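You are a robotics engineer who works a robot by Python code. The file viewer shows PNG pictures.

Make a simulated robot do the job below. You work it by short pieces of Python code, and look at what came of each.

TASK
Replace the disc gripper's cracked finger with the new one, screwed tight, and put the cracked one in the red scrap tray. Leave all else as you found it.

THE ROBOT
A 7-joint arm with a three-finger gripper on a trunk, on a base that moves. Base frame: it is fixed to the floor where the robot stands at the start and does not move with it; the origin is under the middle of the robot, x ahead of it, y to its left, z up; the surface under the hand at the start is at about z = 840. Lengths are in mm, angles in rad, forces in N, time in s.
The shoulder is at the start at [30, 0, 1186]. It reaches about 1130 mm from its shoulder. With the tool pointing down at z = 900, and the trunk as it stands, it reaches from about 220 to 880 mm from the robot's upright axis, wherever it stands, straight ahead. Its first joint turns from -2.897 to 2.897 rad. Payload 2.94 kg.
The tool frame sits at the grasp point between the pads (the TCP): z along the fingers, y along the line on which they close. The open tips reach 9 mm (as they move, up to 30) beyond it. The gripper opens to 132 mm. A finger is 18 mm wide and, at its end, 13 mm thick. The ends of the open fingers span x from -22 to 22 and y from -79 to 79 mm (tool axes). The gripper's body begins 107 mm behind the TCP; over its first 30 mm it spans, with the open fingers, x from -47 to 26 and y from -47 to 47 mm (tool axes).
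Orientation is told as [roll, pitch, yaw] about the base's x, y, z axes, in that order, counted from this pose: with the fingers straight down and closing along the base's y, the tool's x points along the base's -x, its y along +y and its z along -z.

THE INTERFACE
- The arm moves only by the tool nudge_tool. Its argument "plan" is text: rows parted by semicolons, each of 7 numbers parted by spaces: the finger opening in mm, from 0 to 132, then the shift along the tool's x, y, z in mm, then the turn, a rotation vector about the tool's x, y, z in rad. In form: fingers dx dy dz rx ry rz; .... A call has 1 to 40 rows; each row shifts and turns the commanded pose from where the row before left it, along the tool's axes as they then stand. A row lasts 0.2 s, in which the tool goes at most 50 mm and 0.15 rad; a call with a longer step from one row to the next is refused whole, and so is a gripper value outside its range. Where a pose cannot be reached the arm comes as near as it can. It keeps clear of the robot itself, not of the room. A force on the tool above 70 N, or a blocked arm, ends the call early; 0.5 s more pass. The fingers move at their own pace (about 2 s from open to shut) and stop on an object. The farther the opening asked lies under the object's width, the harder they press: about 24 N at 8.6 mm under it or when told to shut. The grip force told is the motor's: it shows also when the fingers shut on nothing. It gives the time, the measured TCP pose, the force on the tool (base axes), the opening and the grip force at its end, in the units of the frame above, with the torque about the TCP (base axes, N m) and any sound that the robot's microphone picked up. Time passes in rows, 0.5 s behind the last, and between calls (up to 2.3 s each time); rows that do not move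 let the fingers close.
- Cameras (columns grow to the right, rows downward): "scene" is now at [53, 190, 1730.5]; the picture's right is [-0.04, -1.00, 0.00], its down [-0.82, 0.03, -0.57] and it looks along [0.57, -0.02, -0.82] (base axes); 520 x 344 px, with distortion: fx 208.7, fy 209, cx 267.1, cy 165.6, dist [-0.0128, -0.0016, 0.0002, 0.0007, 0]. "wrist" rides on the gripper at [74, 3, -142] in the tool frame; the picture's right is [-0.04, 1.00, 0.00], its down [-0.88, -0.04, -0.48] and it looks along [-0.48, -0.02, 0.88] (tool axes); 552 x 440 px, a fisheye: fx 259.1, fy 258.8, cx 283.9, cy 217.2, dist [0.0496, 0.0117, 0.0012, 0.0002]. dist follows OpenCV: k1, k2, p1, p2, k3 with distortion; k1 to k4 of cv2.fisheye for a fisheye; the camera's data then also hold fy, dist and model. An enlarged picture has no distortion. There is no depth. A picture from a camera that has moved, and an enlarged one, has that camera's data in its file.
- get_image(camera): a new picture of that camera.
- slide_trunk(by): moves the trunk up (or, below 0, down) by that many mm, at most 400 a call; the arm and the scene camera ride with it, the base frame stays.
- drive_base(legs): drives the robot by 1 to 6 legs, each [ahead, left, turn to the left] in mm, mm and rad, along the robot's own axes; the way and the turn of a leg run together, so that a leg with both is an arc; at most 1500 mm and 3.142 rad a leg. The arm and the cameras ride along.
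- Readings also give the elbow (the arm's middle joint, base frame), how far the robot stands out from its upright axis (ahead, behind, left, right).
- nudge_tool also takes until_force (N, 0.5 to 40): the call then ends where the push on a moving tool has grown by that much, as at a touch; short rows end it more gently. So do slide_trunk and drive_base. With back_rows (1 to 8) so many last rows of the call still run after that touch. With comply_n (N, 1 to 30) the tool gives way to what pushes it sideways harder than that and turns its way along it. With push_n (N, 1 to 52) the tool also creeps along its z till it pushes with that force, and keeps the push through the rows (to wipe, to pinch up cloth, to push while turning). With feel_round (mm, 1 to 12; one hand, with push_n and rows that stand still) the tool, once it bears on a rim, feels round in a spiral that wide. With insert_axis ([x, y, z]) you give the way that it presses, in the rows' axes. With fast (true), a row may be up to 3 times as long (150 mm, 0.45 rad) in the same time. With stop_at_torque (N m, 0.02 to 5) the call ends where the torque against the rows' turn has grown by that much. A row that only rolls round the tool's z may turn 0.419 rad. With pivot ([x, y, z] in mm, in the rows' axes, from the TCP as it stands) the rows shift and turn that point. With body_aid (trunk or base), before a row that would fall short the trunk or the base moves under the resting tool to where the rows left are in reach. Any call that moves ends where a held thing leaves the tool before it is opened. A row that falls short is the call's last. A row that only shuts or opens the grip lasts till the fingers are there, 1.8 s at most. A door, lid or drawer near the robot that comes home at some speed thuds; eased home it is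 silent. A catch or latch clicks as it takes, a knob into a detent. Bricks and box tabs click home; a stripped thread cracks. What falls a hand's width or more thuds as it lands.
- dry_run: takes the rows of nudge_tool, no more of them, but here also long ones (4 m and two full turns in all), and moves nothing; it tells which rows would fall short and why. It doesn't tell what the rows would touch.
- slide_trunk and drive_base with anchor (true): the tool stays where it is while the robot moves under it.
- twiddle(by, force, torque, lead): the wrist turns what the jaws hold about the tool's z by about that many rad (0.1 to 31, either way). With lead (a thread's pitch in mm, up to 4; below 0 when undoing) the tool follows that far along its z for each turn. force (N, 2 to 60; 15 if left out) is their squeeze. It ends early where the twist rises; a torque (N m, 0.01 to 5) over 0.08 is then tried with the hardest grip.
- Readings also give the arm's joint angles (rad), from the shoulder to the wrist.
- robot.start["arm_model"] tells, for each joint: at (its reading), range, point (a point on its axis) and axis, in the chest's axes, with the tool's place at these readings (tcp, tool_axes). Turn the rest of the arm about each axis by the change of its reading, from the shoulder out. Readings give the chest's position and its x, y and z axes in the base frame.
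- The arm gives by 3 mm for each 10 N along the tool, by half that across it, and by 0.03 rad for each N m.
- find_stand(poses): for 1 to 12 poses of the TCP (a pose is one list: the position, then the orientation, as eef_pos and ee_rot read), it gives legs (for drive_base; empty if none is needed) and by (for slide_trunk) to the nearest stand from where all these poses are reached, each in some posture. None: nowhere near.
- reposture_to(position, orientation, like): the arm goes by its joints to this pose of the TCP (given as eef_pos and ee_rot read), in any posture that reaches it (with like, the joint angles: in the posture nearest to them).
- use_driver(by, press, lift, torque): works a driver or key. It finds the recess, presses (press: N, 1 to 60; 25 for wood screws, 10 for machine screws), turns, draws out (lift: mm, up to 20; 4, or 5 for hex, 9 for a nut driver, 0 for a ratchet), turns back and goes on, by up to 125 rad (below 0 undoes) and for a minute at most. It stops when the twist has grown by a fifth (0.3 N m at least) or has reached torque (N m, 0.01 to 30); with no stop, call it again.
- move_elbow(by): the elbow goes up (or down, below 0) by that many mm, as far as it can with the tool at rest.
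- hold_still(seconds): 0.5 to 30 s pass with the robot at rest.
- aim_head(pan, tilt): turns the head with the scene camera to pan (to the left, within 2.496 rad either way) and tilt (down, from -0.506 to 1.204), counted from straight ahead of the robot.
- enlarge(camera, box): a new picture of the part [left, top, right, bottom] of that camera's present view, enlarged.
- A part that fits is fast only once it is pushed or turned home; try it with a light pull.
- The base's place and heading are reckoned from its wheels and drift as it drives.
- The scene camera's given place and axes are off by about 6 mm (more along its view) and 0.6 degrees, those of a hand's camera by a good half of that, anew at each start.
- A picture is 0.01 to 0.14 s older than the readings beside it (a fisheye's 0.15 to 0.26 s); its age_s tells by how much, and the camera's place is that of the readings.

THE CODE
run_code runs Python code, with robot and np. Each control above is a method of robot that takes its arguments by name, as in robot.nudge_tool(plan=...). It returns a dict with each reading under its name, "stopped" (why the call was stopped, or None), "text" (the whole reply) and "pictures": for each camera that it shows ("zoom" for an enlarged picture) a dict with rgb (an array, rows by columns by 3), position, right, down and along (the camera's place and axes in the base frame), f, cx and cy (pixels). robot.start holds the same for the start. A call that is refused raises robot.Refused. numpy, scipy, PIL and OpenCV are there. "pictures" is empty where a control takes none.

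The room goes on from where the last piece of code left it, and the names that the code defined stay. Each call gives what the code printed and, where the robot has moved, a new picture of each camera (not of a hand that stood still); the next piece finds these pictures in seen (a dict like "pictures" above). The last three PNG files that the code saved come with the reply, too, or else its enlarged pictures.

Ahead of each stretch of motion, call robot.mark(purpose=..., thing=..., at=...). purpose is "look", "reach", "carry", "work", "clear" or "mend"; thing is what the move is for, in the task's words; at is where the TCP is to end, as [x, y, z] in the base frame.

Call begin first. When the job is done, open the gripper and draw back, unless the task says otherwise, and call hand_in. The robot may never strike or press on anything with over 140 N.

Request:
begin()

```text
The code runs in /workdir/runs/start0.
time_s: 0.0
eef_pos: [582.1, 86.7, 1127.5]
ee_rot: [-0.002, 0.003, 0.002]
contact_force: [-0.1, -0.3, 0.0]
moment: [0.0, -0.01, -0.02]
grip_width: 132.0
grasp_force: 0.0
joint angles: [-0.154, 0.227, 0.218, 1.7, 0.0, 0.993, 0.154]
elbow: [211.3, 29.9, 1586.6]
trunk travel left (down, up): [-250.0, 290.0]
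robot x, y, heading: [2.4, -1.7, 0.003]
stands out: [638.0, 270.0, 274.0, 270.0]
chest position: [5.6, 0.7, 1186.1]
chest axes: [[1.0, 0.0, -0.0044], [0.0, 1.0, -0.0016], [0.0044, 0.0016, 1.0]]
head pan, tilt: [-0.035, 0.96]
at 0 s; pictures: scene, wrist
```

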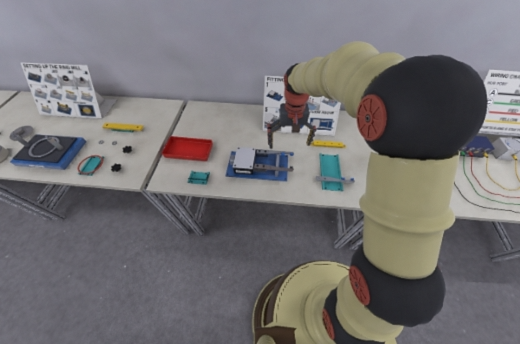

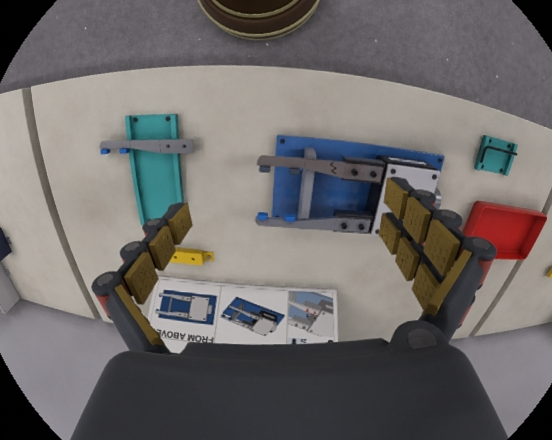

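```python
import numpy as np, cv2
from PIL import Image
print(robot.start.keys())
print(robot.start['arm_model'])
for k,v in robot.start['pictures'].items():
    print(k,{a:b for a,b in v.items() if a!='rgb'})
def save(p,name):
    Image.fromarray(p['rgb'].astype(np.uint8)).save(name)
r=robot.enlarge(camera='scene',box=[255,65,350,145]); save(r['pictures']['zoom'],'a.png'); print(r['text'])
r=robot.enlarge(camera='wrist',box=[240,120,460,260]); save(r['pictures']['zoom'],'b.png');print({a:b for a,b in r['pictures']['zoom'].items() if a!='rgb'}, r['pictures']['zoom']['rgb'].shape)
r=robot.enlarge(camera='wrist',box=[140,265,350,360]); save(r['pictures']['zoom'],'c.png')
```

```text
dict_keys(['stopped', 'text', 'time_s', 'eef_pos', 'ee_rot', 'contact_force', 'moment', 'grip_width', 'grasp_force', 'joint angles', 'elbow', 'trunk travel left (down, up)', 'robot x, y, heading', 'stands out', 'chest position', 'chest axes', 'head pan, tilt', 'pictures', 'arm_model'])
{'at': [-0.15341, 0.22637, 0.21852, 1.70082, 0.0, 0.99257, 0.15341], 'range': [[-2.86234, 2.86234], [-1.46608, 2.05949], [-0.45379, 1.65806], [0.03491, 2.56563], [-2.86234, 2.86234], [-2.00713, 2.00713], [-3.00197, 3.00197]], 'point': [[25.6, -1.6, -176.8], [24.8, -1.8, 1.2], [73.4, 5.5, 219.3], [204.8, 25.6, 403.9], [336.9, 46.1, 367.5], [570.3, 82.3, 216.0], [570.9, 82.5, 146.0]], 'axis': [[0.0044, 0.0016, -1.0], [-0.1529, 0.9882, 0.0009], [-0.1529, 0.9882, 0.0009], [-0.1529, 0.9882, 0.0009], [0.8318, 0.1291, -0.5398], [-0.1529, 0.9882, 0.0008], [0.0078, 0.0021, -1.0]], 'slides': [False, False, False, False, False, False, False], 'tcp': [572.4, 82.9, -52.0], 'tool_axes': [[-1.0, 0.0, -0.0078], [0.0, 1.0, 0.0021], [0.0078, 0.0021, -1.0]]}
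scene {'position': array([  53. ,  190. , 1730.5]), 'right': array([-0.0353, -0.9994,  0.0017]), 'down': array([-0.8212,  0.028 , -0.57  ]), 'along': array([ 0.5696, -0.0215, -0.8216]), 'f': 208.7, 'cx': 267.1, 'cy': 165.6, 'fy': 209.0, 'dist': array([-0.0128, -0.0016,  0.0002,  0.0007,  0.    ]), 'model': 'radial', 'age_s': 0.083}
wrist {'position': array([ 507.6,   90.2, 1269. ]), 'right': array([ 0.0442,  0.9991, -0.0036]), 'down': array([ 0.8794, -0.0372,  0.4746]), 'along': array([ 0.474 , -0.0242, -0.8802]), 'f': 259.1, 'cx': 283.9, 'cy': 217.2, 'fy': 258.8, 'dist': array([0.0496, 0.0117, 0.0012, 0.0002]), 'model': 'fisheye', 'age_s': 0.249}
4.31 times; it has an f, cx and cy of its own
{'position': array([ 507.6,   90.2, 1269. ]), 'right': array([ 0.0442,  0.9991, -0.0036]), 'down': array([ 0.8794, -0.0372,  0.4746]), 'along': array([ 0.474 , -0.0242, -0.8802]), 'f': 553.6, 'cx': 98.2, 'cy': 348.1, 'age_s': 0.249} (552, 552, 3)
at 0 s; pictures: a.png, b.png, c.png
```

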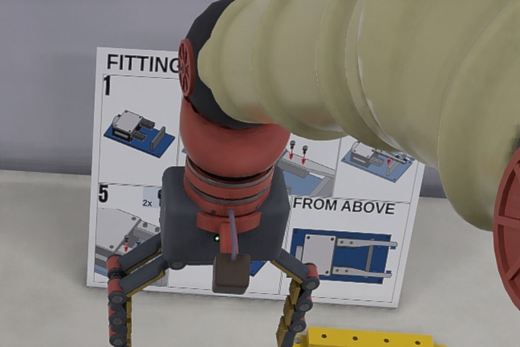

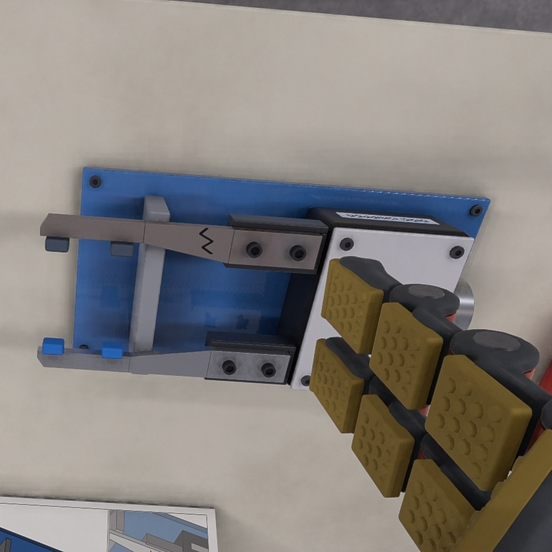

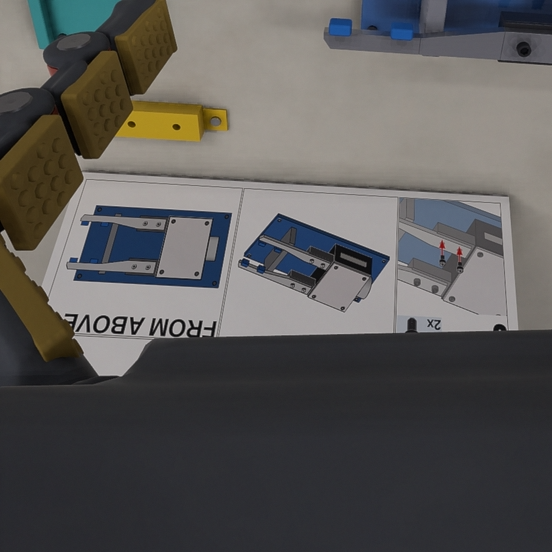

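```python
def zoom(cam,box,name=None):
    r=robot.enlarge(camera=cam,box=[int(b) for b in box]); p=r['pictures']['zoom']
    if name: save(p,name)
    return p
Z={}
Z['w_key']=zoom('wrist',[466,122,530,186],'a.png')
Z['w_new']=zoom('wrist',[90,100,220,230],'b.png')
Z['w_scr']=zoom('wrist',[325,140,395,210],'c.png')
```

```text
at 0 s; pictures: a.png, b.png, c.png
```

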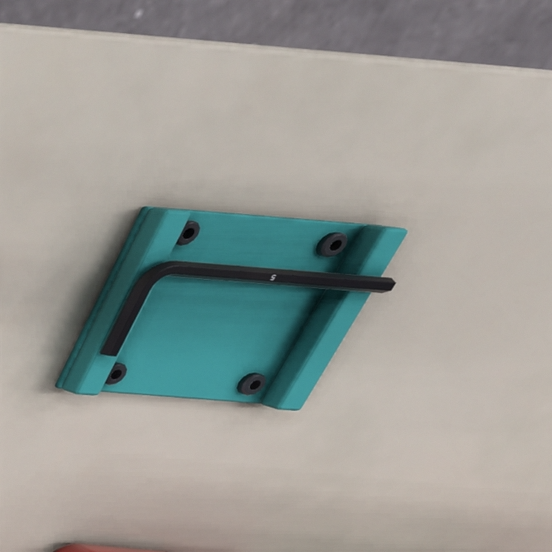

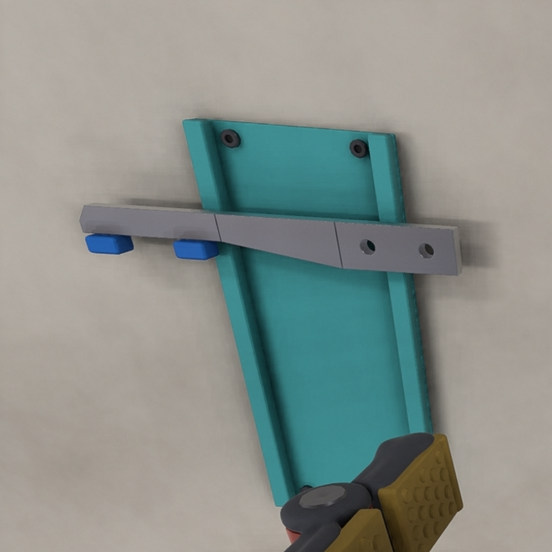

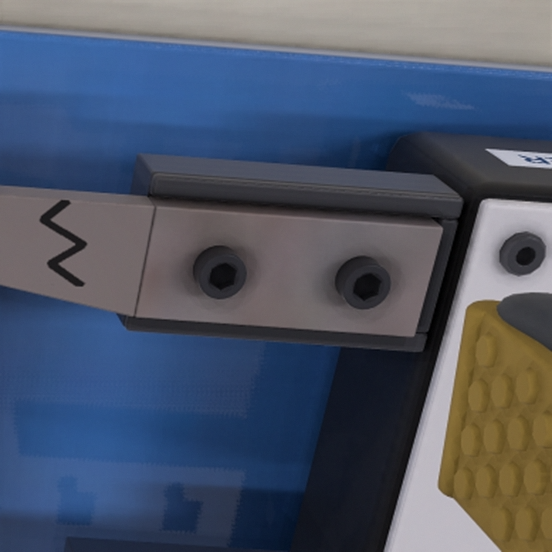

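```python
Z['s_key']=zoom('scene',[155,130,235,195],'a.png')
Z['s_fix']=zoom('scene',[220,135,305,192],'b.png')
Z['s_new']=zoom('scene',[295,135,380,195],'c.png')
```

```text
at 0 s; pictures: a.png, b.png, c.png
```

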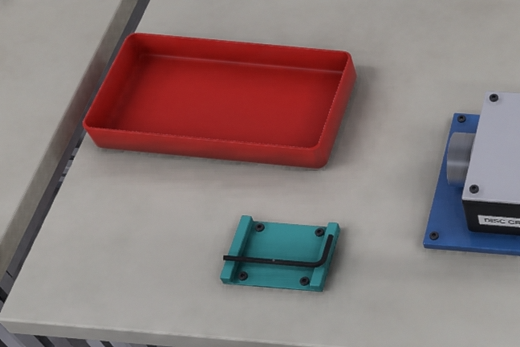

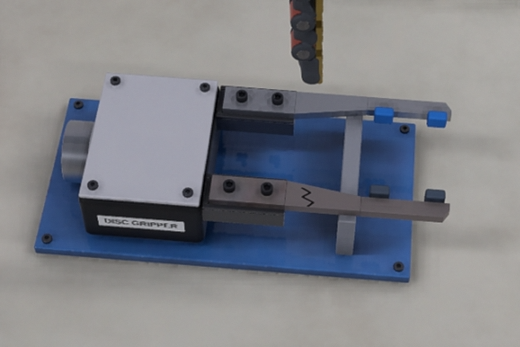

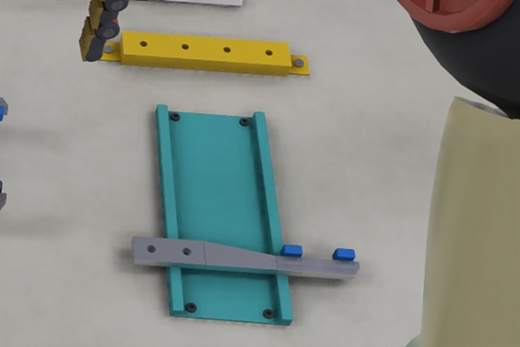

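```python
p=zoom('scene',[258,70,300,138],'a.png')
p=zoom('scene',[298,88,345,138],'b.png')
p=zoom('wrist',[280,284,345,349],'c.png')
```

```text
at 0 s; pictures: a.png, b.png, c.png
```

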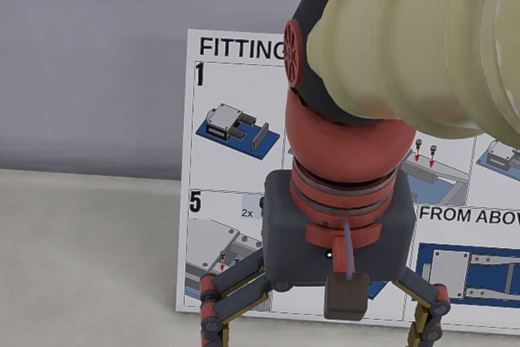

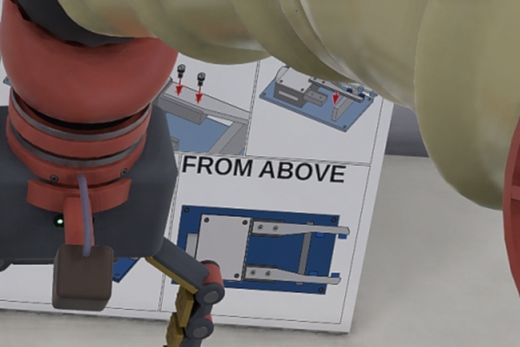

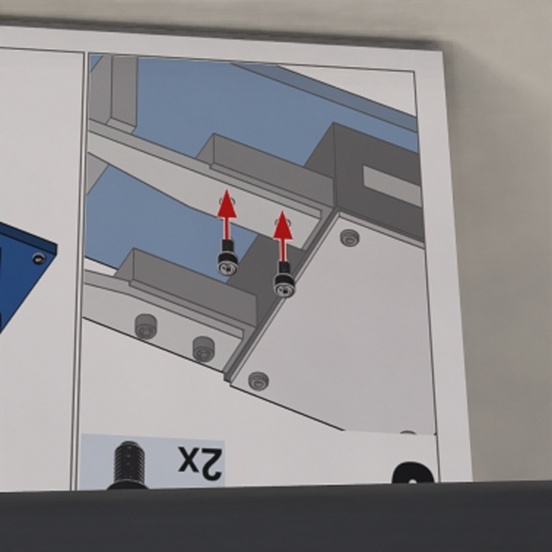

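```python
def ray(p,u,v):
    d=np.array(p['along'])+np.array(p['right'])*(u-p['cx'])/p['f']+np.array(p['down'])*(v-p['cy'])/p.get('fy',p['f'])
    return np.array(p['position'],float),d/np.linalg.norm(d)
def tri(*obs):
    A=np.zeros((3,3));b=np.zeros(3);R=[]
    for p,u,v in obs:
        o,d=ray(p,u,v);M=np.eye(3)-np.outer(d,d);A+=M;b+=M@o;R.append((o,M))
    x=np.linalg.solve(A,b)
    return np.round(x,1),[round(float(np.linalg.norm(M@(x-o))),1) for o,M in R]
def onz(p,u,v,z):
    o,d=ray(p,u,v);return np.round(o+d*(z-o[2])/d[2],1)
def proj(p,X):
    d=np.array(X,float)-p['position'];zz=d@p['along']
    return np.array([p['cx']+p['f']*(d@p['right'])/zz,p['cy']+p.get('fy',p['f'])*(d@p['down'])/zz])
print('scrA',tri((Z['w_scr'],222,276),(Z['s_fix'],267,186)))
print('scrB',tri((Z['w_scr'],366,286),(Z['s_fix'],229,184)))
print('key tip',tri((Z['w_key'],393,285),(Z['s_key'],224,258)))
print('key short tip',tri((Z['w_key'],108,353),(Z['s_key'],331,236)))
print('key stand screws',tri((Z['w_key'],334,245),(Z['s_key'],243,275)),tri((Z['w_key'],254,385),(Z['s_key'],260,227)))
print('new holes',tri((Z['w_new'],368,247),(Z['s_new'],187,251)),tri((Z['w_new'],426,250),(Z['s_new'],151,249)))
print('new tip',tri((Z['w_new'],82,218),(Z['s_new'],359,266)))
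print('stand screws',tri((Z['w_new'],230,138),(Z['s_new'],268,313)),tri((Z['w_new'],358,148),(Z['s_new'],191,307)))
for u,v in [(143,44),(185,47),(227,50),(269,53)]: print(onz(Z['s_new'],u,v,860))
for u,v in [(84,127),(133,35),(352,53),(324,153)]: print(onz(Z['s_key'],u,v,870))
```

```text
scrA (array([631.2, 187.7, 902.2]), [3.8, 3.8])
scrB (array([634. , 217.7, 903.2]), [4.0, 4.0])
key tip (array([602.7, 560.5, 851.8]), [3.6, 3.6])
key short tip (array([624.9, 465.2, 849.6]), [3.6, 3.6])
key stand screws (array([589.8, 544. , 840.4]), [3.0, 3.0]) (array([642.8, 536.6, 841.4]), [3.6, 3.6])
new holes (array([ 590.5, -124.4,  827.7]), [1.0, 1.0]) (array([593.7, -93.3, 827.2]), [0.8, 0.8])
new tip (array([ 566.6, -267.5,  836.1]), [2.0, 2.0])
stand screws (array([ 532.9, -185.9,  818.1]), [1.8, 1.8]) (array([ 541.2, -121. ,  816.4]), [1.0, 1.0])
[ 800.9 -114.9  860. ]
[ 795.8 -154.2  860. ]
[ 790.8 -193.3  860. ]
[ 785.7 -232.3  860. ]
[743.4 715.  870. ]
[864.6 694.6 870. ]
[831.7 463.2 870. ]
[703.4 475.4 870. ]
at 0 s; pictures: none, as the robot has not moved
```

```python
import time
W0=robot.start['pictures']['wrist']; S0=robot.start['pictures']['scene']
def rayfull(p,u,v):
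    K=np.array([[p['f'],0,p['cx']],[0,p['fy'],p['cy']],[0,0,1.]])
    pt=np.array([[[u,v]]],float)
    if p['model']=='fisheye': n=cv2.fisheye.undistortPoints(pt,K,np.array(p['dist'],float))[0,0]
    else: n=cv2.undistortPoints(pt,K,np.array(p['dist'],float))[0,0]
    d=p['along']+p['right']*n[0]+p['down']*n[1]
    return np.array(p['position']),d/np.linalg.norm(d)
def onzf(p,u,v,z):
    o,d=rayfull(p,u,v);return np.round(o+d*(z-o[2])/d[2],1)
print('edge',[onzf(W0,u,v,840) for u,v in [(100,76),(260,67),(450,100)]])
print('board foot',[onzf(W0,u,v,840) for u,v in [(160,279),(337,290)]],[onzf(S0,u,v,840) for u,v in [(262,130),(337,136)]])
print('tray',[onzf(W0,u,v,870) for u,v in [(477,202),(546,213),(527,259)]])
print('key',onz(Z['w_key'],393,285,855),onz(Z['w_key'],108,353,855),onz(Z['w_key'],150,268,855))
print('new',onz(Z['w_new'],368,247,865),onz(Z['w_new'],426,250,865),onz(Z['w_new'],82,218,865))
print('scr',onz(Z['w_scr'],222,276,905),onz(Z['w_scr'],366,286,905))
print('yellow',[onzf(W0,u,v,862) for u,v in [(192,257),(176,256)]])
poses=[[770,580,900,0,0,0],[600,510,860,0,-0.3,1.57],[790,-230,880,0,0,-1.57],[600,-150,860,0,0,1.57],[630,200,910,0,0,0]]
try: print(robot.find_stand(poses=poses)['text'])
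except Exception as e: print(e)
```

```text
edge [array([ 441.5, -233.6,  840. ]), array([472.8,  53.1, 840. ]), array([517.4, 379.8, 840. ])]
board foot [array([ 893.7, -224.4,  840. ]), array([934.8, 192.4, 840. ])] [array([926.2, 187.8, 840. ]), array([ 864.2, -243.8,  840. ])]
tray [array([704.3, 465.8, 870. ]), array([737.7, 712. , 870. ]), array([875.3, 716.4, 870. ])]
key [605.  560.7 855. ] [626.4 463.7 855. ] [594.8 467.  855. ]
new [ 583.8 -107.3  865. ] [586.6 -78.3 865. ] [ 563.7 -245.7  865. ]
scr [632.9 190.1 905. ] [636.4 220.3 905. ]
yellow [array([ 811.3, -112.7,  862. ]), array([ 808.6, -148.3,  862. ])]
legs: [[225.0, 150.0, 0.0]]
by: 0.0
at 0 s; pictures: scene, wrist
```

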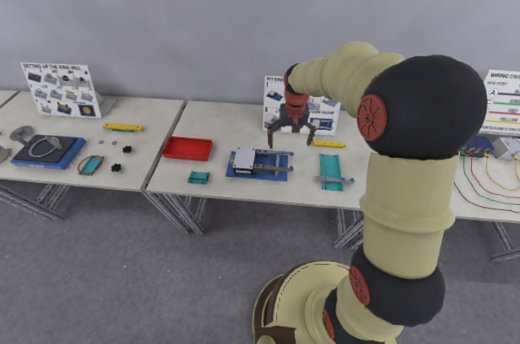

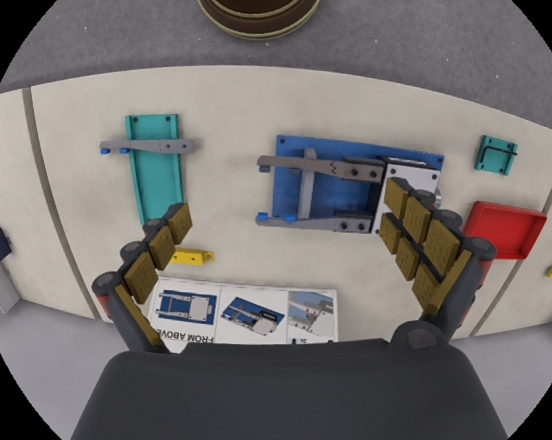

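```python
from scipy.spatial.transform import Rotation as Rot, Slerp
from scipy.optimize import least_squares
np.set_printoptions(precision=3,suppress=True,linewidth=160)
R0=np.diag([-1.,1,-1])
def rpy2R(r): return Rot.from_euler('xyz',r).as_matrix()@R0
def R2rpy(R): return Rot.from_matrix(R@R0.T).as_euler('xyz')
AM=robot.start['arm_model']
def fk(q,chest,yaw=0,pts=False):
    R=np.eye(3);t=np.zeros(3);P=[]
    for i in range(7):
        a=np.array(AM['axis'][i]);a=a/np.linalg.norm(a);p=np.array(AM['point'][i])
        P.append(R@p+t)
        Ri=Rot.from_rotvec(a*(q[i]-AM['at'][i])).as_matrix()
        t=R@(p-Ri@p)+t;R=R@Ri
    C=Rot.from_euler('z',yaw).as_matrix()@np.array(robot.start['chest axes']).T
    x=C@(R@np.array(AM['tcp'])+t)+chest;Rt=C@R@np.array(AM['tool_axes']).T
    if pts: return x,Rt,[C@p+chest for p in P]
    return x,Rt
def ikstep(q0,x,R,chest):
    lo,hi=np.array(AM['range']).T
    def res(q):
        xx,RR=fk(q,chest);return np.r_[xx-x,300*Rot.from_matrix(RR@R.T).as_rotvec(),2*(q-q0)]
    s=least_squares(res,np.clip(q0,lo+1e-4,hi-1e-4),bounds=(lo,hi));return s.x,np.linalg.norm(s.fun[:6])
def ikpath(q,x1,R1,chest,n=12):
    x0,Ra=fk(q,chest);sl=Slerp([0,1],Rot.from_matrix([Ra,R1]));worst=0;mq6=9
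    for s in np.linspace(0,1,n+1)[1:]:
        q,e=ikstep(q,x0+(np.array(x1)-x0)*s,sl(s).as_matrix(),chest);worst=max(worst,e);mq6=min(mq6,abs(q[5]))
    return q,round(worst,1),round(mq6,2)
def Raz(xaz,roll=0,pitch=0):
    # tool down with tool x at azimuth xaz (deg), then turned about tool x by roll, about tool y by pitch (deg)
    return Rot.from_euler('z',xaz-180,degrees=True).as_matrix()@R0@Rot.from_euler('x',roll,degrees=True).as_matrix()@Rot.from_euler('y',pitch,degrees=True).as_matrix()
q=np.array(robot.start['joint angles']);print(fk(q,np.array(robot.start['chest position'])))
ch=np.array([145,150,1186.])
for name,x,R in [('key',[600,505,860],Raz(-97,20)),('mid',[650,150,1000],Raz(-180,0)),('hole',[790,-260,890],Raz(105,-70)),('regrip',[790,-240,890],Raz(105,0)),('scr',[633,195,930],Raz(180)),('fing',[625,130,890],Raz(263)),('tray',[785,585,870],Raz(263))]:
    q,e,m=ikpath(q,x,R,ch);print(name,q,e,m,'z',R[:,2])
```

```text
(array([ 578.084,   83.896, 1131.665]), array([[-1.   ,  0.   ,  0.004],
       [-0.   ,  1.   ,  0.001],
       [-0.004,  0.001, -1.   ]]))
key [-0.826  0.371  0.672  1.681 -0.949  0.349  0.267] 0.0 0.35 z [ 0.339 -0.042 -0.94 ]
mid [-0.004  0.184  0.391  1.917  0.     0.649  0.004] 0.0 0.35 z [ 0.  0. -1.]
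hole [ 0.898  0.741  0.751  1.169  1.77   1.074 -1.067] 0.0 0.52 z [ 0.908  0.243 -0.342]
regrip [0.559 0.885 0.208 1.185 0.    0.864 0.75 ] 0.0 0.55 z [ 0.  0. -1.]
scr [-0.101  0.273  0.437  1.95   0.     0.481  0.101] 0.0 0.48 z [ 0.  0. -1.]
fing [ 0.04   0.322  0.482  1.949 -0.     0.389 -1.488] 0.0 0.39 z [ 0.  0. -1.]
tray [-0.617  0.977  0.179  1.092  0.     0.894 -0.831] 0.0 0.41 z [ 0.  0. -1.]
at 0 s; pictures: none, as the robot has not moved
```

```python
LOG=[]
def st(r,show=True):
    global last
    last=r;LOG.append({k:v for k,v in r.items() if k!='pictures'})
    if show:
        print('t',r.get('time_s'),'stopped',r.get('stopped'),'pos',r.get('eef_pos'),'rot',r.get('ee_rot'),'F',r.get('contact_force'),'M',r.get('moment'),'w',r.get('grip_width'),'gf',r.get('grasp_force'),'q',r.get('joint angles'))
    return r
robot.mark(purpose='reach',thing='hex key',at=[717,237,1127])
r=st(robot.drive_base(legs=[[135,150,0]]));print(r['text'])
```

```text
t 1.8 stopped None pos [712.8, 236.6, 1129.0] rot [0.0, 0.001, 0.001] F [0.7, -0.4, 1.1] M [0.02, 0.04, -0.01] w 132.0 gf 0.1 q [-0.15, 0.222, 0.218, 1.703, 0.0, 0.993, 0.152]
time_s: 1.8
eef_pos: [712.8, 236.6, 1129.0]
ee_rot: [0.0, 0.001, 0.001]
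contact_force: [0.7, -0.4, 1.1]
moment: [0.02, 0.04, -0.01]
grip_width: 132.0
grasp_force: 0.1
joint angles: [-0.15, 0.222, 0.218, 1.703, 0.0, 0.993, 0.152]
elbow: [340.0, 182.2, 1591.8]
trunk travel left (down, up): [-250.0, 290.0]
robot x, y, heading: [129.9, 152.9, -0.006]
stands out: [635.0, 296.0, 272.0, 270.0]
chest position: [136.7, 154.4, 1184.8]
chest axes: [[1.0, -0.0011, -0.0036], [0.0011, 1.0, -0.0006], [0.0036, 0.0006, 1.0]]
head pan, tilt: [-0.035, 0.96]
at 2 s; pictures: scene, wrist
```

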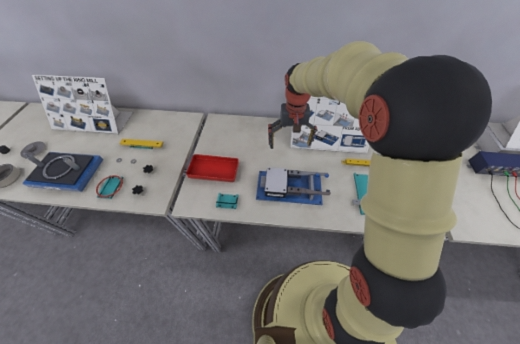

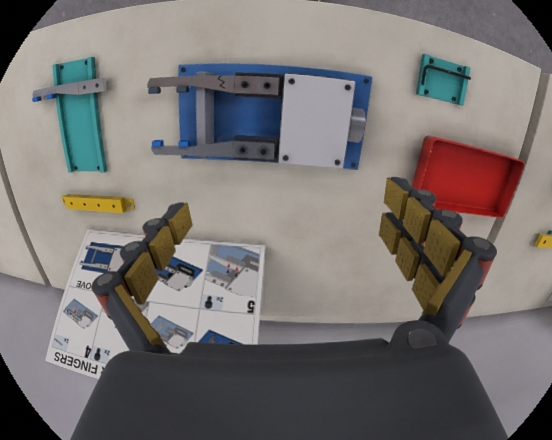

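```python
V1=dict(seen)
Z['w1_key']=zoom('wrist',[410,45,480,115],'a.png')
Z['w1_yel']=zoom('wrist',[58,165,140,240],'b.png')
Z['w1_scr']=zoom('wrist',[225,55,290,120],'c.png')
```

```text
at 2 s; pictures: a.png, b.png, c.png
```

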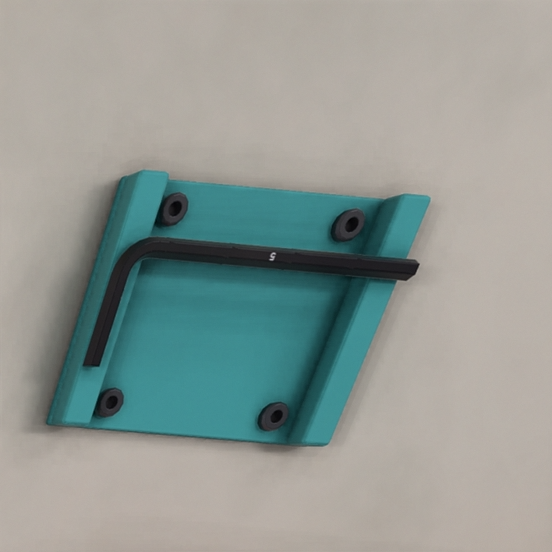

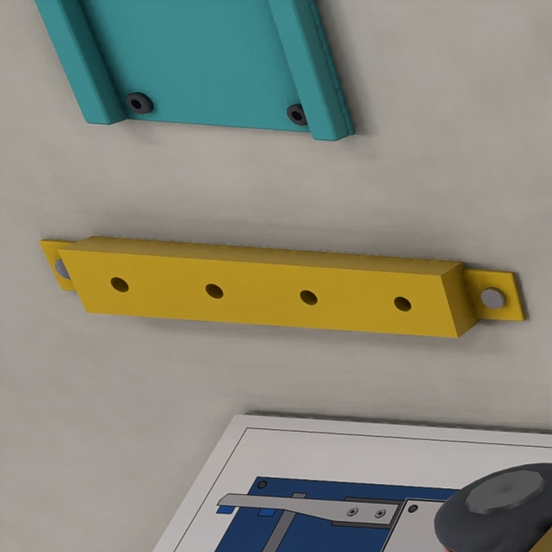

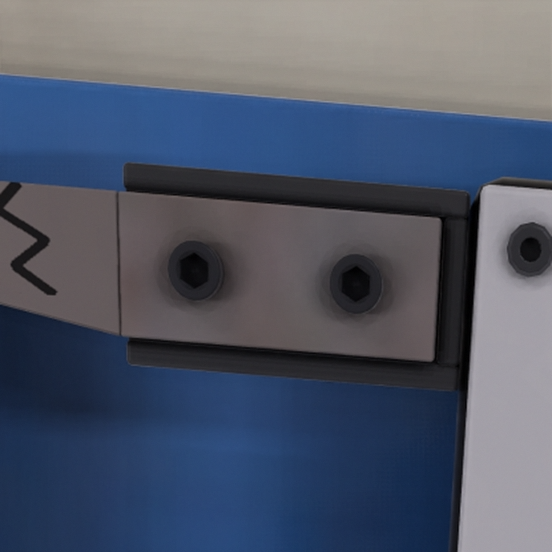

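```python
Z['s1_board']=zoom('scene',[288,92,375,160],'a.png')
Z['w1_fix']=zoom('wrist',[140,40,310,190],'b.png')
Z['w1_new']=zoom('wrist',[25,45,115,135],'c.png')
```

```text
at 2 s; pictures: a.png, b.png, c.png
```

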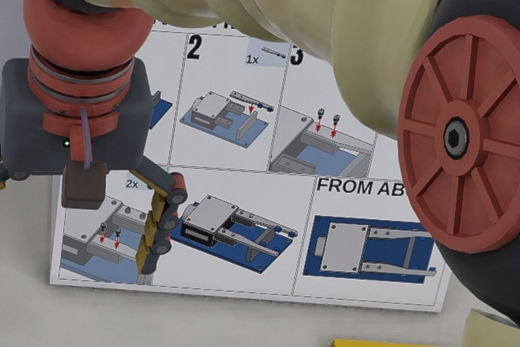

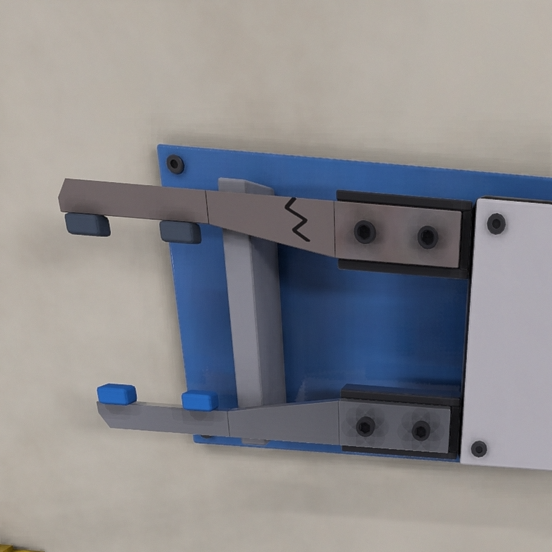

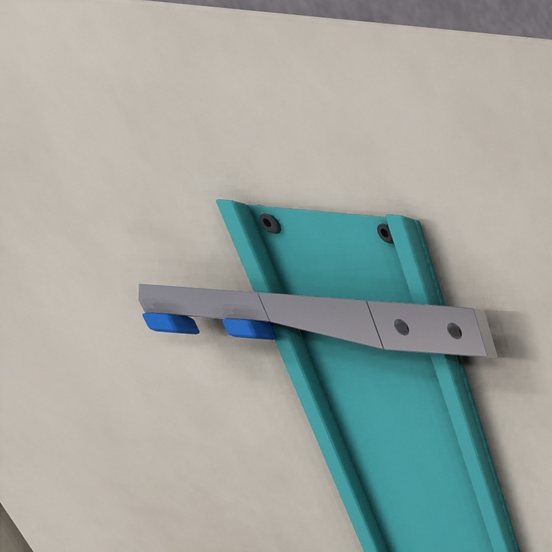

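```python
Z['s1_key']=zoom('scene',[200,182,255,219],'a.png')
Z['s1_fix']=zoom('scene',[252,158,337,212],'b.png')
Z['s1_yel']=zoom('scene',[330,145,385,182],'c.png')
```

```text
at 2 s; pictures: a.png, b.png, c.png
```

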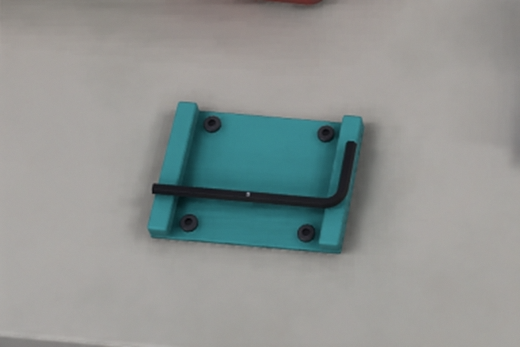

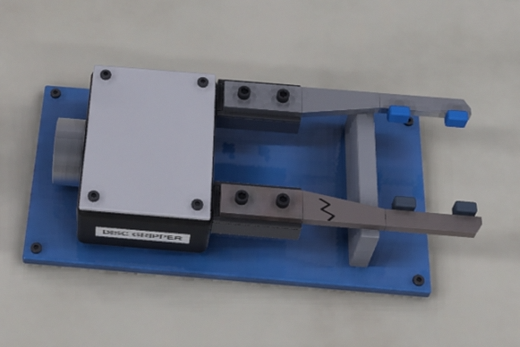

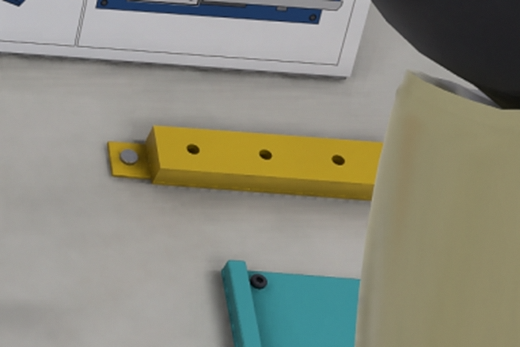

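```python
print('scrA',tri((Z['w_scr'],222,276),(Z['w1_scr'],194,270)),tri((Z['w1_scr'],194,270),(Z['s1_fix'],283,197)))
print('scrB',tri((Z['w_scr'],366,286),(Z['w1_scr'],356,283)),tri((Z['w1_scr'],356,283),(Z['s1_fix'],242,195)))
print('5',tri((Z['w_key'],273,277),(Z['w1_key'],272,257)),tri((Z['w1_key'],272,257),(Z['s1_key'],248,194)))
print('stand scr',tri((Z['w_key'],334,245),(Z['w1_key'],349,224)),tri((Z['w_key'],254,385),(Z['w1_key'],274,416)))
print('rail corners',tri((Z['w_key'],407,230),(Z['w1_key'],430,196)),tri((Z['w_key'],301,409),(Z['w1_key'],328,444)))
print('holes',tri((Z['w1_yel'],402,304),(Z['s1_yel'],193,149)),tri((Z['w1_yel'],308,297),(Z['s1_yel'],265,154)),tri((Z['w1_yel'],214,291),(Z['s1_yel'],338,160)))
print('new holes',tri((Z['w_new'],368,247),(Z['w1_new'],402,327)),tri((Z['w_new'],426,250),(Z['w1_new'],455,331)))
for z in (855,865):
  print([onz(Z['w1_yel'],u,v,z) for u,v in [(402,304),(308,297),(214,291),(120,285)]])
  print([onz(Z['w1_key'],u,v,z) for u,v in [(418,268),(272,257),(160,247),(118,275),(92,364)]])
```

```text
scrA (array([630.2, 188. , 912.7]), [0.1, 0.1]) (array([629.7, 185.2, 897.1]), [0.6, 0.6])
scrB (array([633.6, 217.7, 912.4]), [0.2, 0.2]) (array([633.1, 215.7, 896.1]), [1.2, 1.2])
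5 (array([600. , 516. , 853.9]), [0.5, 0.5]) (array([597.8, 516.3, 850.1]), [2.8, 2.8])
stand scr (array([591.4, 545. , 843. ]), [0.7, 0.7]) (array([645.3, 539. , 843.1]), [0.5, 0.5])
rail corners (array([585.9, 563.7, 848.6]), [0.8, 0.8]) (array([654.6, 557.2, 848. ]), [0.4, 0.4])
holes (array([ 827.9, -130.8,  830.8]), [4.5, 4.5]) (array([ 821.1, -169.3,  833.6]), [4.6, 4.6]) (array([ 815.8, -209.7,  833.7]), [4.9, 4.9])
new holes (array([ 585. , -110.9,  856.6]), [0.6, 0.6]) (array([588. , -81.8, 856. ]), [0.4, 0.4])
[array([ 821.1, -114.8,  855. ]), array([ 816. , -153.9,  855. ]), array([ 811.4, -193. ,  855. ]), array([ 806.8, -231.9,  855. ])]
[array([604.8, 563.3, 855. ]), array([599.8, 515.7, 855. ]), array([595.5, 479.4, 855. ]), array([602.3, 468. , 855. ]), array([626.7, 465.9, 855. ])]
[array([ 816.7, -106.3,  865. ]), array([ 811.7, -144.5,  865. ]), array([ 807.2, -182.6,  865. ]), array([ 802.7, -220.6,  865. ])]
[array([605.6, 555.5, 865. ]), array([600.7, 509.1, 865. ]), array([596.5, 473.6, 865. ]), array([603.2, 462.5, 865. ]), array([626.9, 460.5, 865. ])]
at 2 s; pictures: none, as the robot has not moved
```

```python
def cur():
    return np.array(last['eef_pos'],float),rpy2R(last['ee_rot'])
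def rows_from(poses,grips,x,R):
    rows=[]
    for (xn,Rn),g in zip(poses,grips):
        d=R.T@(xn-x);w=Rot.from_matrix(R.T@Rn).as_rotvec()
        rows.append('%.2f %.3f %.3f %.3f %.5f %.5f %.5f'%(g,*d,*w));x,R=xn,Rn
    return '; '.join(rows)
def path(x0,R0_,wps,vmax=42,wmax=0.125,rnd=25,minrows=2):
    # wps: list of (x,R); corners rounded; eased speed
    X=[np.array(x0,float)]+[np.array(w[0],float) for w in wps];RR=[R0_]+[w[1] for w in wps]
    seg=[max(np.linalg.norm(X[i+1]-X[i])/vmax,np.linalg.norm(Rot.from_matrix(RR[i].T@RR[i+1]).as_rotvec())/wmax,1e-4) for i in range(len(wps))]
    T=np.r_[0,np.cumsum(seg)];sl=Slerp(T,Rot.from_matrix(RR));X=np.array(X)
    f=lambda t:np.array([np.interp(t,T,X[:,k]) for k in range(3)])
    n=max(minrows,int(np.ceil(T[-1]+1.5)))
    w=np.minimum(np.minimum(np.arange(1,n+1),np.arange(n,0,-1))/2.5,1);ts=np.cumsum(w)/w.sum()*T[-1]
    while np.max(np.diff(np.r_[0,ts]))>1.1:
        n+=1;w=np.minimum(np.minimum(np.arange(1,n+1),np.arange(n,0,-1))/2.5,1);ts=np.cumsum(w)/w.sum()*T[-1]
    out=[]
    for t in ts:
        t=min(t,T[-1]);h=min(rnd/vmax,t,T[-1]-t)
        out.append((np.mean([f(t+a*h) for a in (-1,-.5,0,.5,1)],0),sl(t).as_matrix()))
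    return out
GRIP=132
def go(wps,grip=None,dry=False,hold=0,start=None,gripat=0,vmax=42,wmax=0.125,rnd=25,minrows=2,**kw):
    global GRIP
    x,R=start if start is not None else cur()
    P=path(x,R,wps,vmax,wmax,rnd,minrows);P+=[P[-1]]*hold
    g=GRIP if grip is None else grip
    G=[GRIP if i<gripat*len(P) else g for i in range(len(P))]
    plan=rows_from(P,G,x,R)
    if dry:
        r=robot.dry_run(plan=plan);print(len(P),'rows',r['text']);return r
    GRIP=g
    r=st(robot.nudge_tool(plan=plan,**kw))
    xx,RR=cur();print('  rows',len(P),'err',xx-P[-1][0],Rot.from_matrix(RR@P[-1][1].T).as_rotvec())
    return r
Rk=Raz(-96.3,10)
kx=np.array([599.8,515.7,853.])
hov=kx-Rk[:,2]*85
go([(hov,Rk)],grip=16,dry=True)
robot.mark(purpose='reach',thing='hex key',at=list(hov))
r=go([(hov+[10,-40,50],Raz(-105,8)),(hov,Rk)],grip=16,hold=1)
```

```text
14 rows every row is in reach
t 5.9 stopped None pos [586.3, 518.2, 936.6] rot [-0.174, 0.002, 1.459] F [-0.5, -0.2, -0.5] M [-0.04, -0.02, 0.0] w 16.3 gf 0.0 q [-0.775, 0.342, 0.435, 1.787, -0.297, 0.482, -0.429]
  rows 15 err [ 1.171  0.88  -0.109] [-0.002  0.001 -0.002]
at 6 s; pictures: scene, wrist
```

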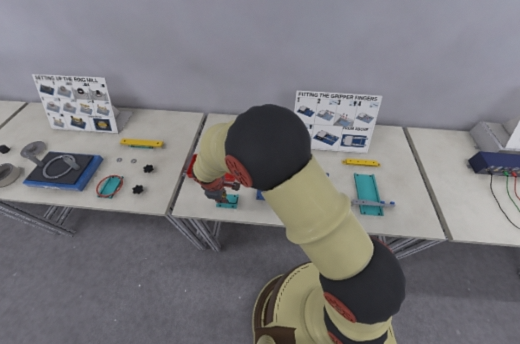

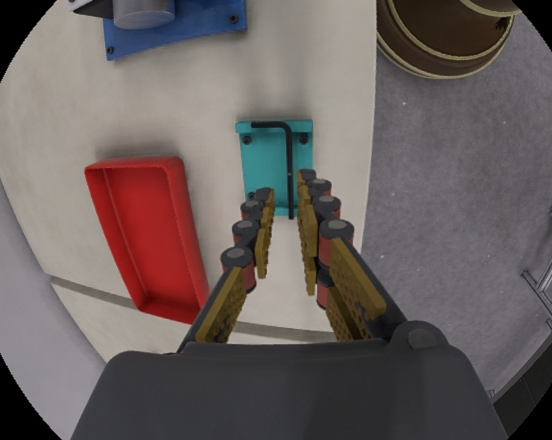

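```python
V2=dict(seen)
Z['s2_board']=zoom('scene',[290,86,388,156],'a.png')
Z['w2_key']=zoom('wrist',[222,112,332,222],'b.png')
Z['w2_fing']=zoom('wrist',[200,160,380,340],'c.png')
```

```text
at 6 s; pictures: a.png, b.png, c.png
```

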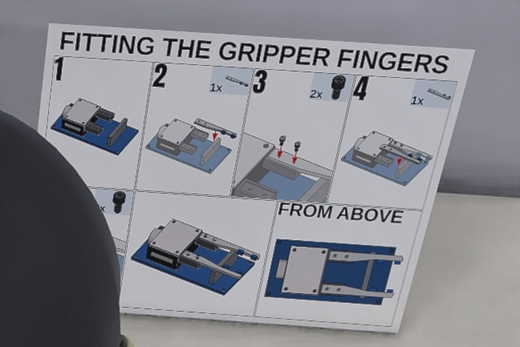

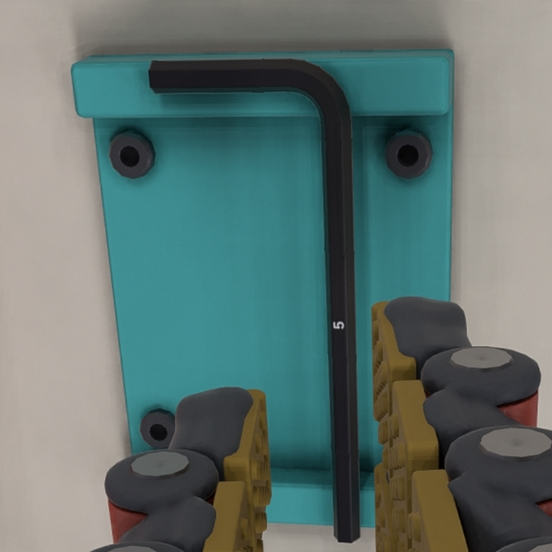

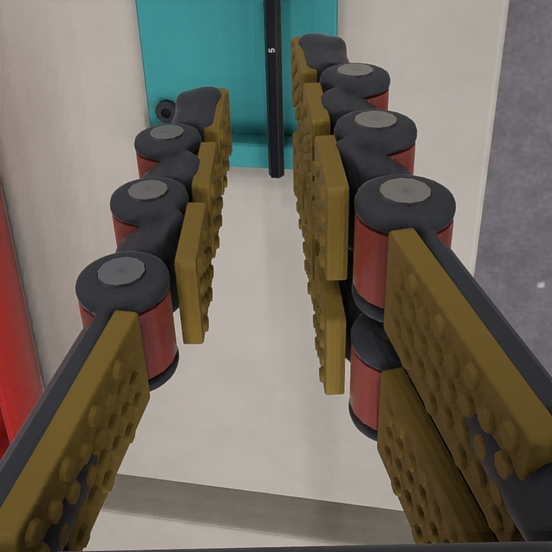

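```python
p=zoom('scene',[318,90,385,135],'a.png')
Z['s2_hand']=zoom('scene',[188,165,258,215],'b.png')
Z['s2_yel']=zoom('scene',[325,148,415,220],'c.png')
```

```text
at 6 s; pictures: a.png, b.png, c.png
```

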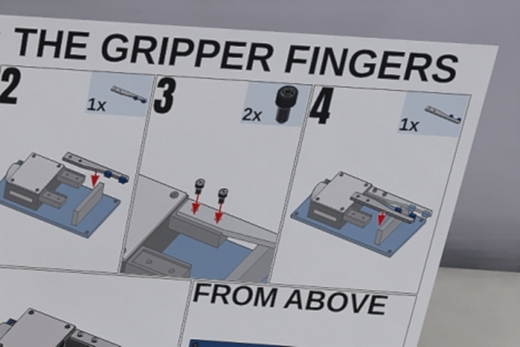

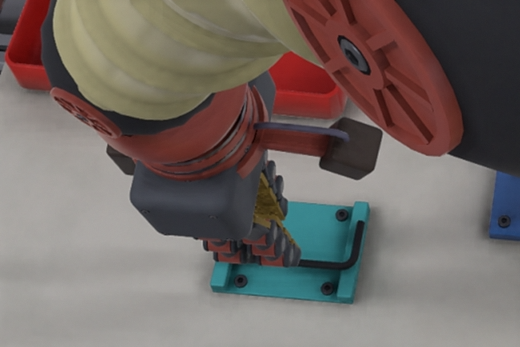

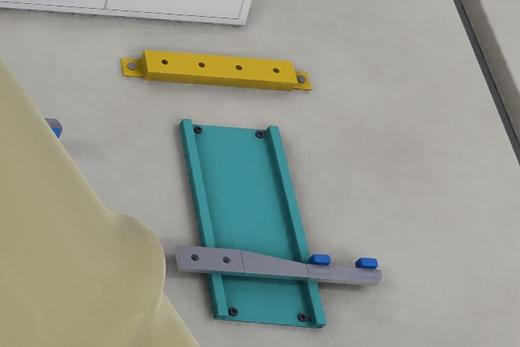

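```python
def tag(p):
    p['tcp'],p['R']=cur();return p
for k in ['w2_key','w2_fing']: tag(Z[k])
def toolcam(p):
    q=dict(p);R=p['R'];q['position']=R.T@(p['position']-p['tcp'])
    for k in ('right','down','along'): q[k]=R.T@p[k]
    return q
def onplane(p,u,v,axis,val):
    o,d=ray(p,u,v);return np.round(o+d*(val-o[axis])/d[axis],1)
T=toolcam(Z['w2_key']);print(T['position'],T['right'],T['down'],T['along'])
print('thumb pad tip',onplane(T,252,391,0,9),onplane(T,265,391,0,9),'back',onplane(T,185,395,0,8), 'joint',onplane(T,160,463,0,10))
print('finger pad tip',onplane(T,373,304,0,22),onplane(T,385,304,0,22),'back',onplane(T,460,305,0,21),'joint',onplane(T,482,357,0,23))
T=toolcam(Z['w2_fing'])
print('thumb joints',[onplane(T,u,v,0,10) for u,v in [(166,132),(146,189),(121,271)]])
print('fing joints',[onplane(T,u,v,0,23) for u,v in [(355,69),(375,119),(405,190)]])
print('pads',onplane(T,205,203,0,9),onplane(T,201,342,0,-9),onplane(T,316,137,0,22),onplane(T,329,278,0,4),onplane(T,327,392,0,-22))
print('5',tri((Z['w2_key'],339,325),(Z['w1_key'],272,257)),tri((Z['w2_key'],339,325),(Z['w_key'],273,277)))
print('scr',tri((Z['w2_key'],408,155),(Z['w1_key'],175,208)),tri((Z['w2_key'],130,155),(Z['w1_key'],111,402)),tri((Z['w2_key'],157,431),(Z['w1_key'],274,416)))
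print('tips',tri((Z['w2_key'],151,75),(Z['w1_key'],92,364)),tri((Z['w2_key'],347,541),(Z['w1_key'],418,268)))
p=zoom('wrist',[240,160,330,250],'a.png');Z['w2_tips']=tag(p)
```

```text
[  77.007    4.523 -142.481] [-0.042  0.999  0.002] [-0.879 -0.036 -0.476] [-0.475 -0.022  0.88 ]
thumb pad tip [ 9.  -7.5 27.3] [ 9.  -5.5 27.1] back [  8.  -17.8  29.2] joint [ 10.  -18.2   1. ]
finger pad tip [22.  10.7 26.2] [22.  12.4 26. ] back [21.  23.3 27.3] joint [23.  23.2  0.6]
thumb joints [array([ 10. , -18.3,   0.7]), array([ 10. , -19.3, -24.5]), array([ 10. , -19.8, -50.4])]
fing joints [array([23. , 23. ,  0.7]), array([ 23. ,  23.5, -24.9]), array([ 23. ,  24.3, -50.4])]
pads [  9.   -7.9 -28.7] [ -9.   -8.9 -46.1] [ 22.   12.6 -29.3] [  4.   13.5 -46.1] [-22.   13.3 -46. ]
5 (array([597.7, 521.9, 843.8]), [1.5, 1.5]) (array([598.2, 518.8, 850.1]), [2.9, 2.9])
scr (array([581.6, 492. , 834.3]), [1.8, 1.8]) (array([637. , 485.3, 834.8]), [1.5, 1.5]) (array([644.7, 546. , 832.7]), [0.7, 0.7])
tips (array([625.5, 469.6, 846.3]), [1.4, 1.4]) (array([603.2, 572.5, 841.5]), [1.2, 1.2])
at 6 s; pictures: a.png
```

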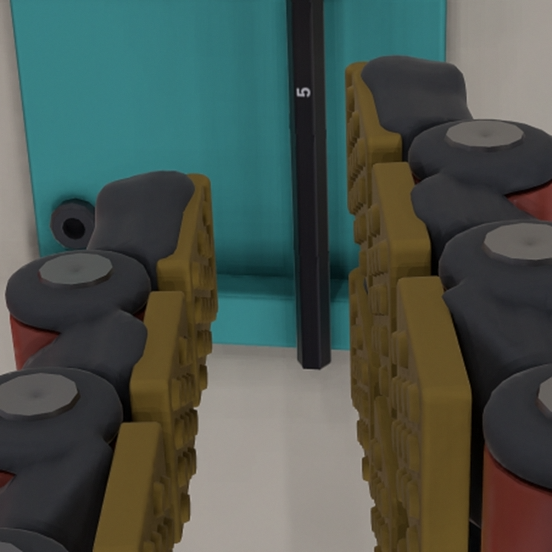

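```python
def camtool(p,r):
    x=np.array(r['eef_pos']);R=rpy2R(r['ee_rot'])
    return R.T@(p['position']-x),R.T@p['right'],R.T@p['along']
print(camtool(W0,robot.start))
print(camtool(V1['wrist'],LOG[0]),camtool(Z['w1_key'],LOG[0]))
print(camtool(V2['wrist'],LOG[1]),camtool(Z['w2_key'],LOG[1]))
print(r['pictures'].keys())
print(camtool(r['pictures']['wrist'],LOG[1]))
g=robot.get_image(camera='wrist');print(g.keys(),g['text']);print(g['pictures']['wrist']['position'],V2['wrist']['position'],Z['w2_key']['position'])
```

```text
(array([  74.917,    3.366, -141.283]), array([-0.046,  0.999,  0.001]), array([-0.477, -0.023,  0.879]))
(array([  75.639,    3.075, -142.224]), array([-0.046,  0.999,  0.   ]), array([-0.475, -0.022,  0.88 ])) (array([  75.639,    3.075, -142.224]), array([-0.046,  0.999,  0.   ]), array([-0.475, -0.022,  0.88 ]))
(array([  77.007,    4.523, -142.481]), array([-0.042,  0.999,  0.002]), array([-0.475, -0.022,  0.88 ])) (array([  77.007,    4.523, -142.481]), array([-0.042,  0.999,  0.002]), array([-0.475, -0.022,  0.88 ]))
dict_keys([])
Traceback (most recent call last):
  File "code17", line 9, in <module>
    print(camtool(r['pictures']['wrist'],LOG[1]))
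                  ~~~~~~~~~~~~~^^^^^^^^^
KeyError: 'wrist'
at 6 s; pictures: none, as the robot has not moved
```

```python
Z['w2_fix']=zoom('wrist',[90,0,260,80],'a.png')
Z['s2_yel2']=zoom('scene',[338,146,386,178],'b.png')
Z['s2_new']=zoom('scene',[345,186,402,224],'c.png')
```

```text
at 6 s; pictures: a.png, b.png, c.png
```

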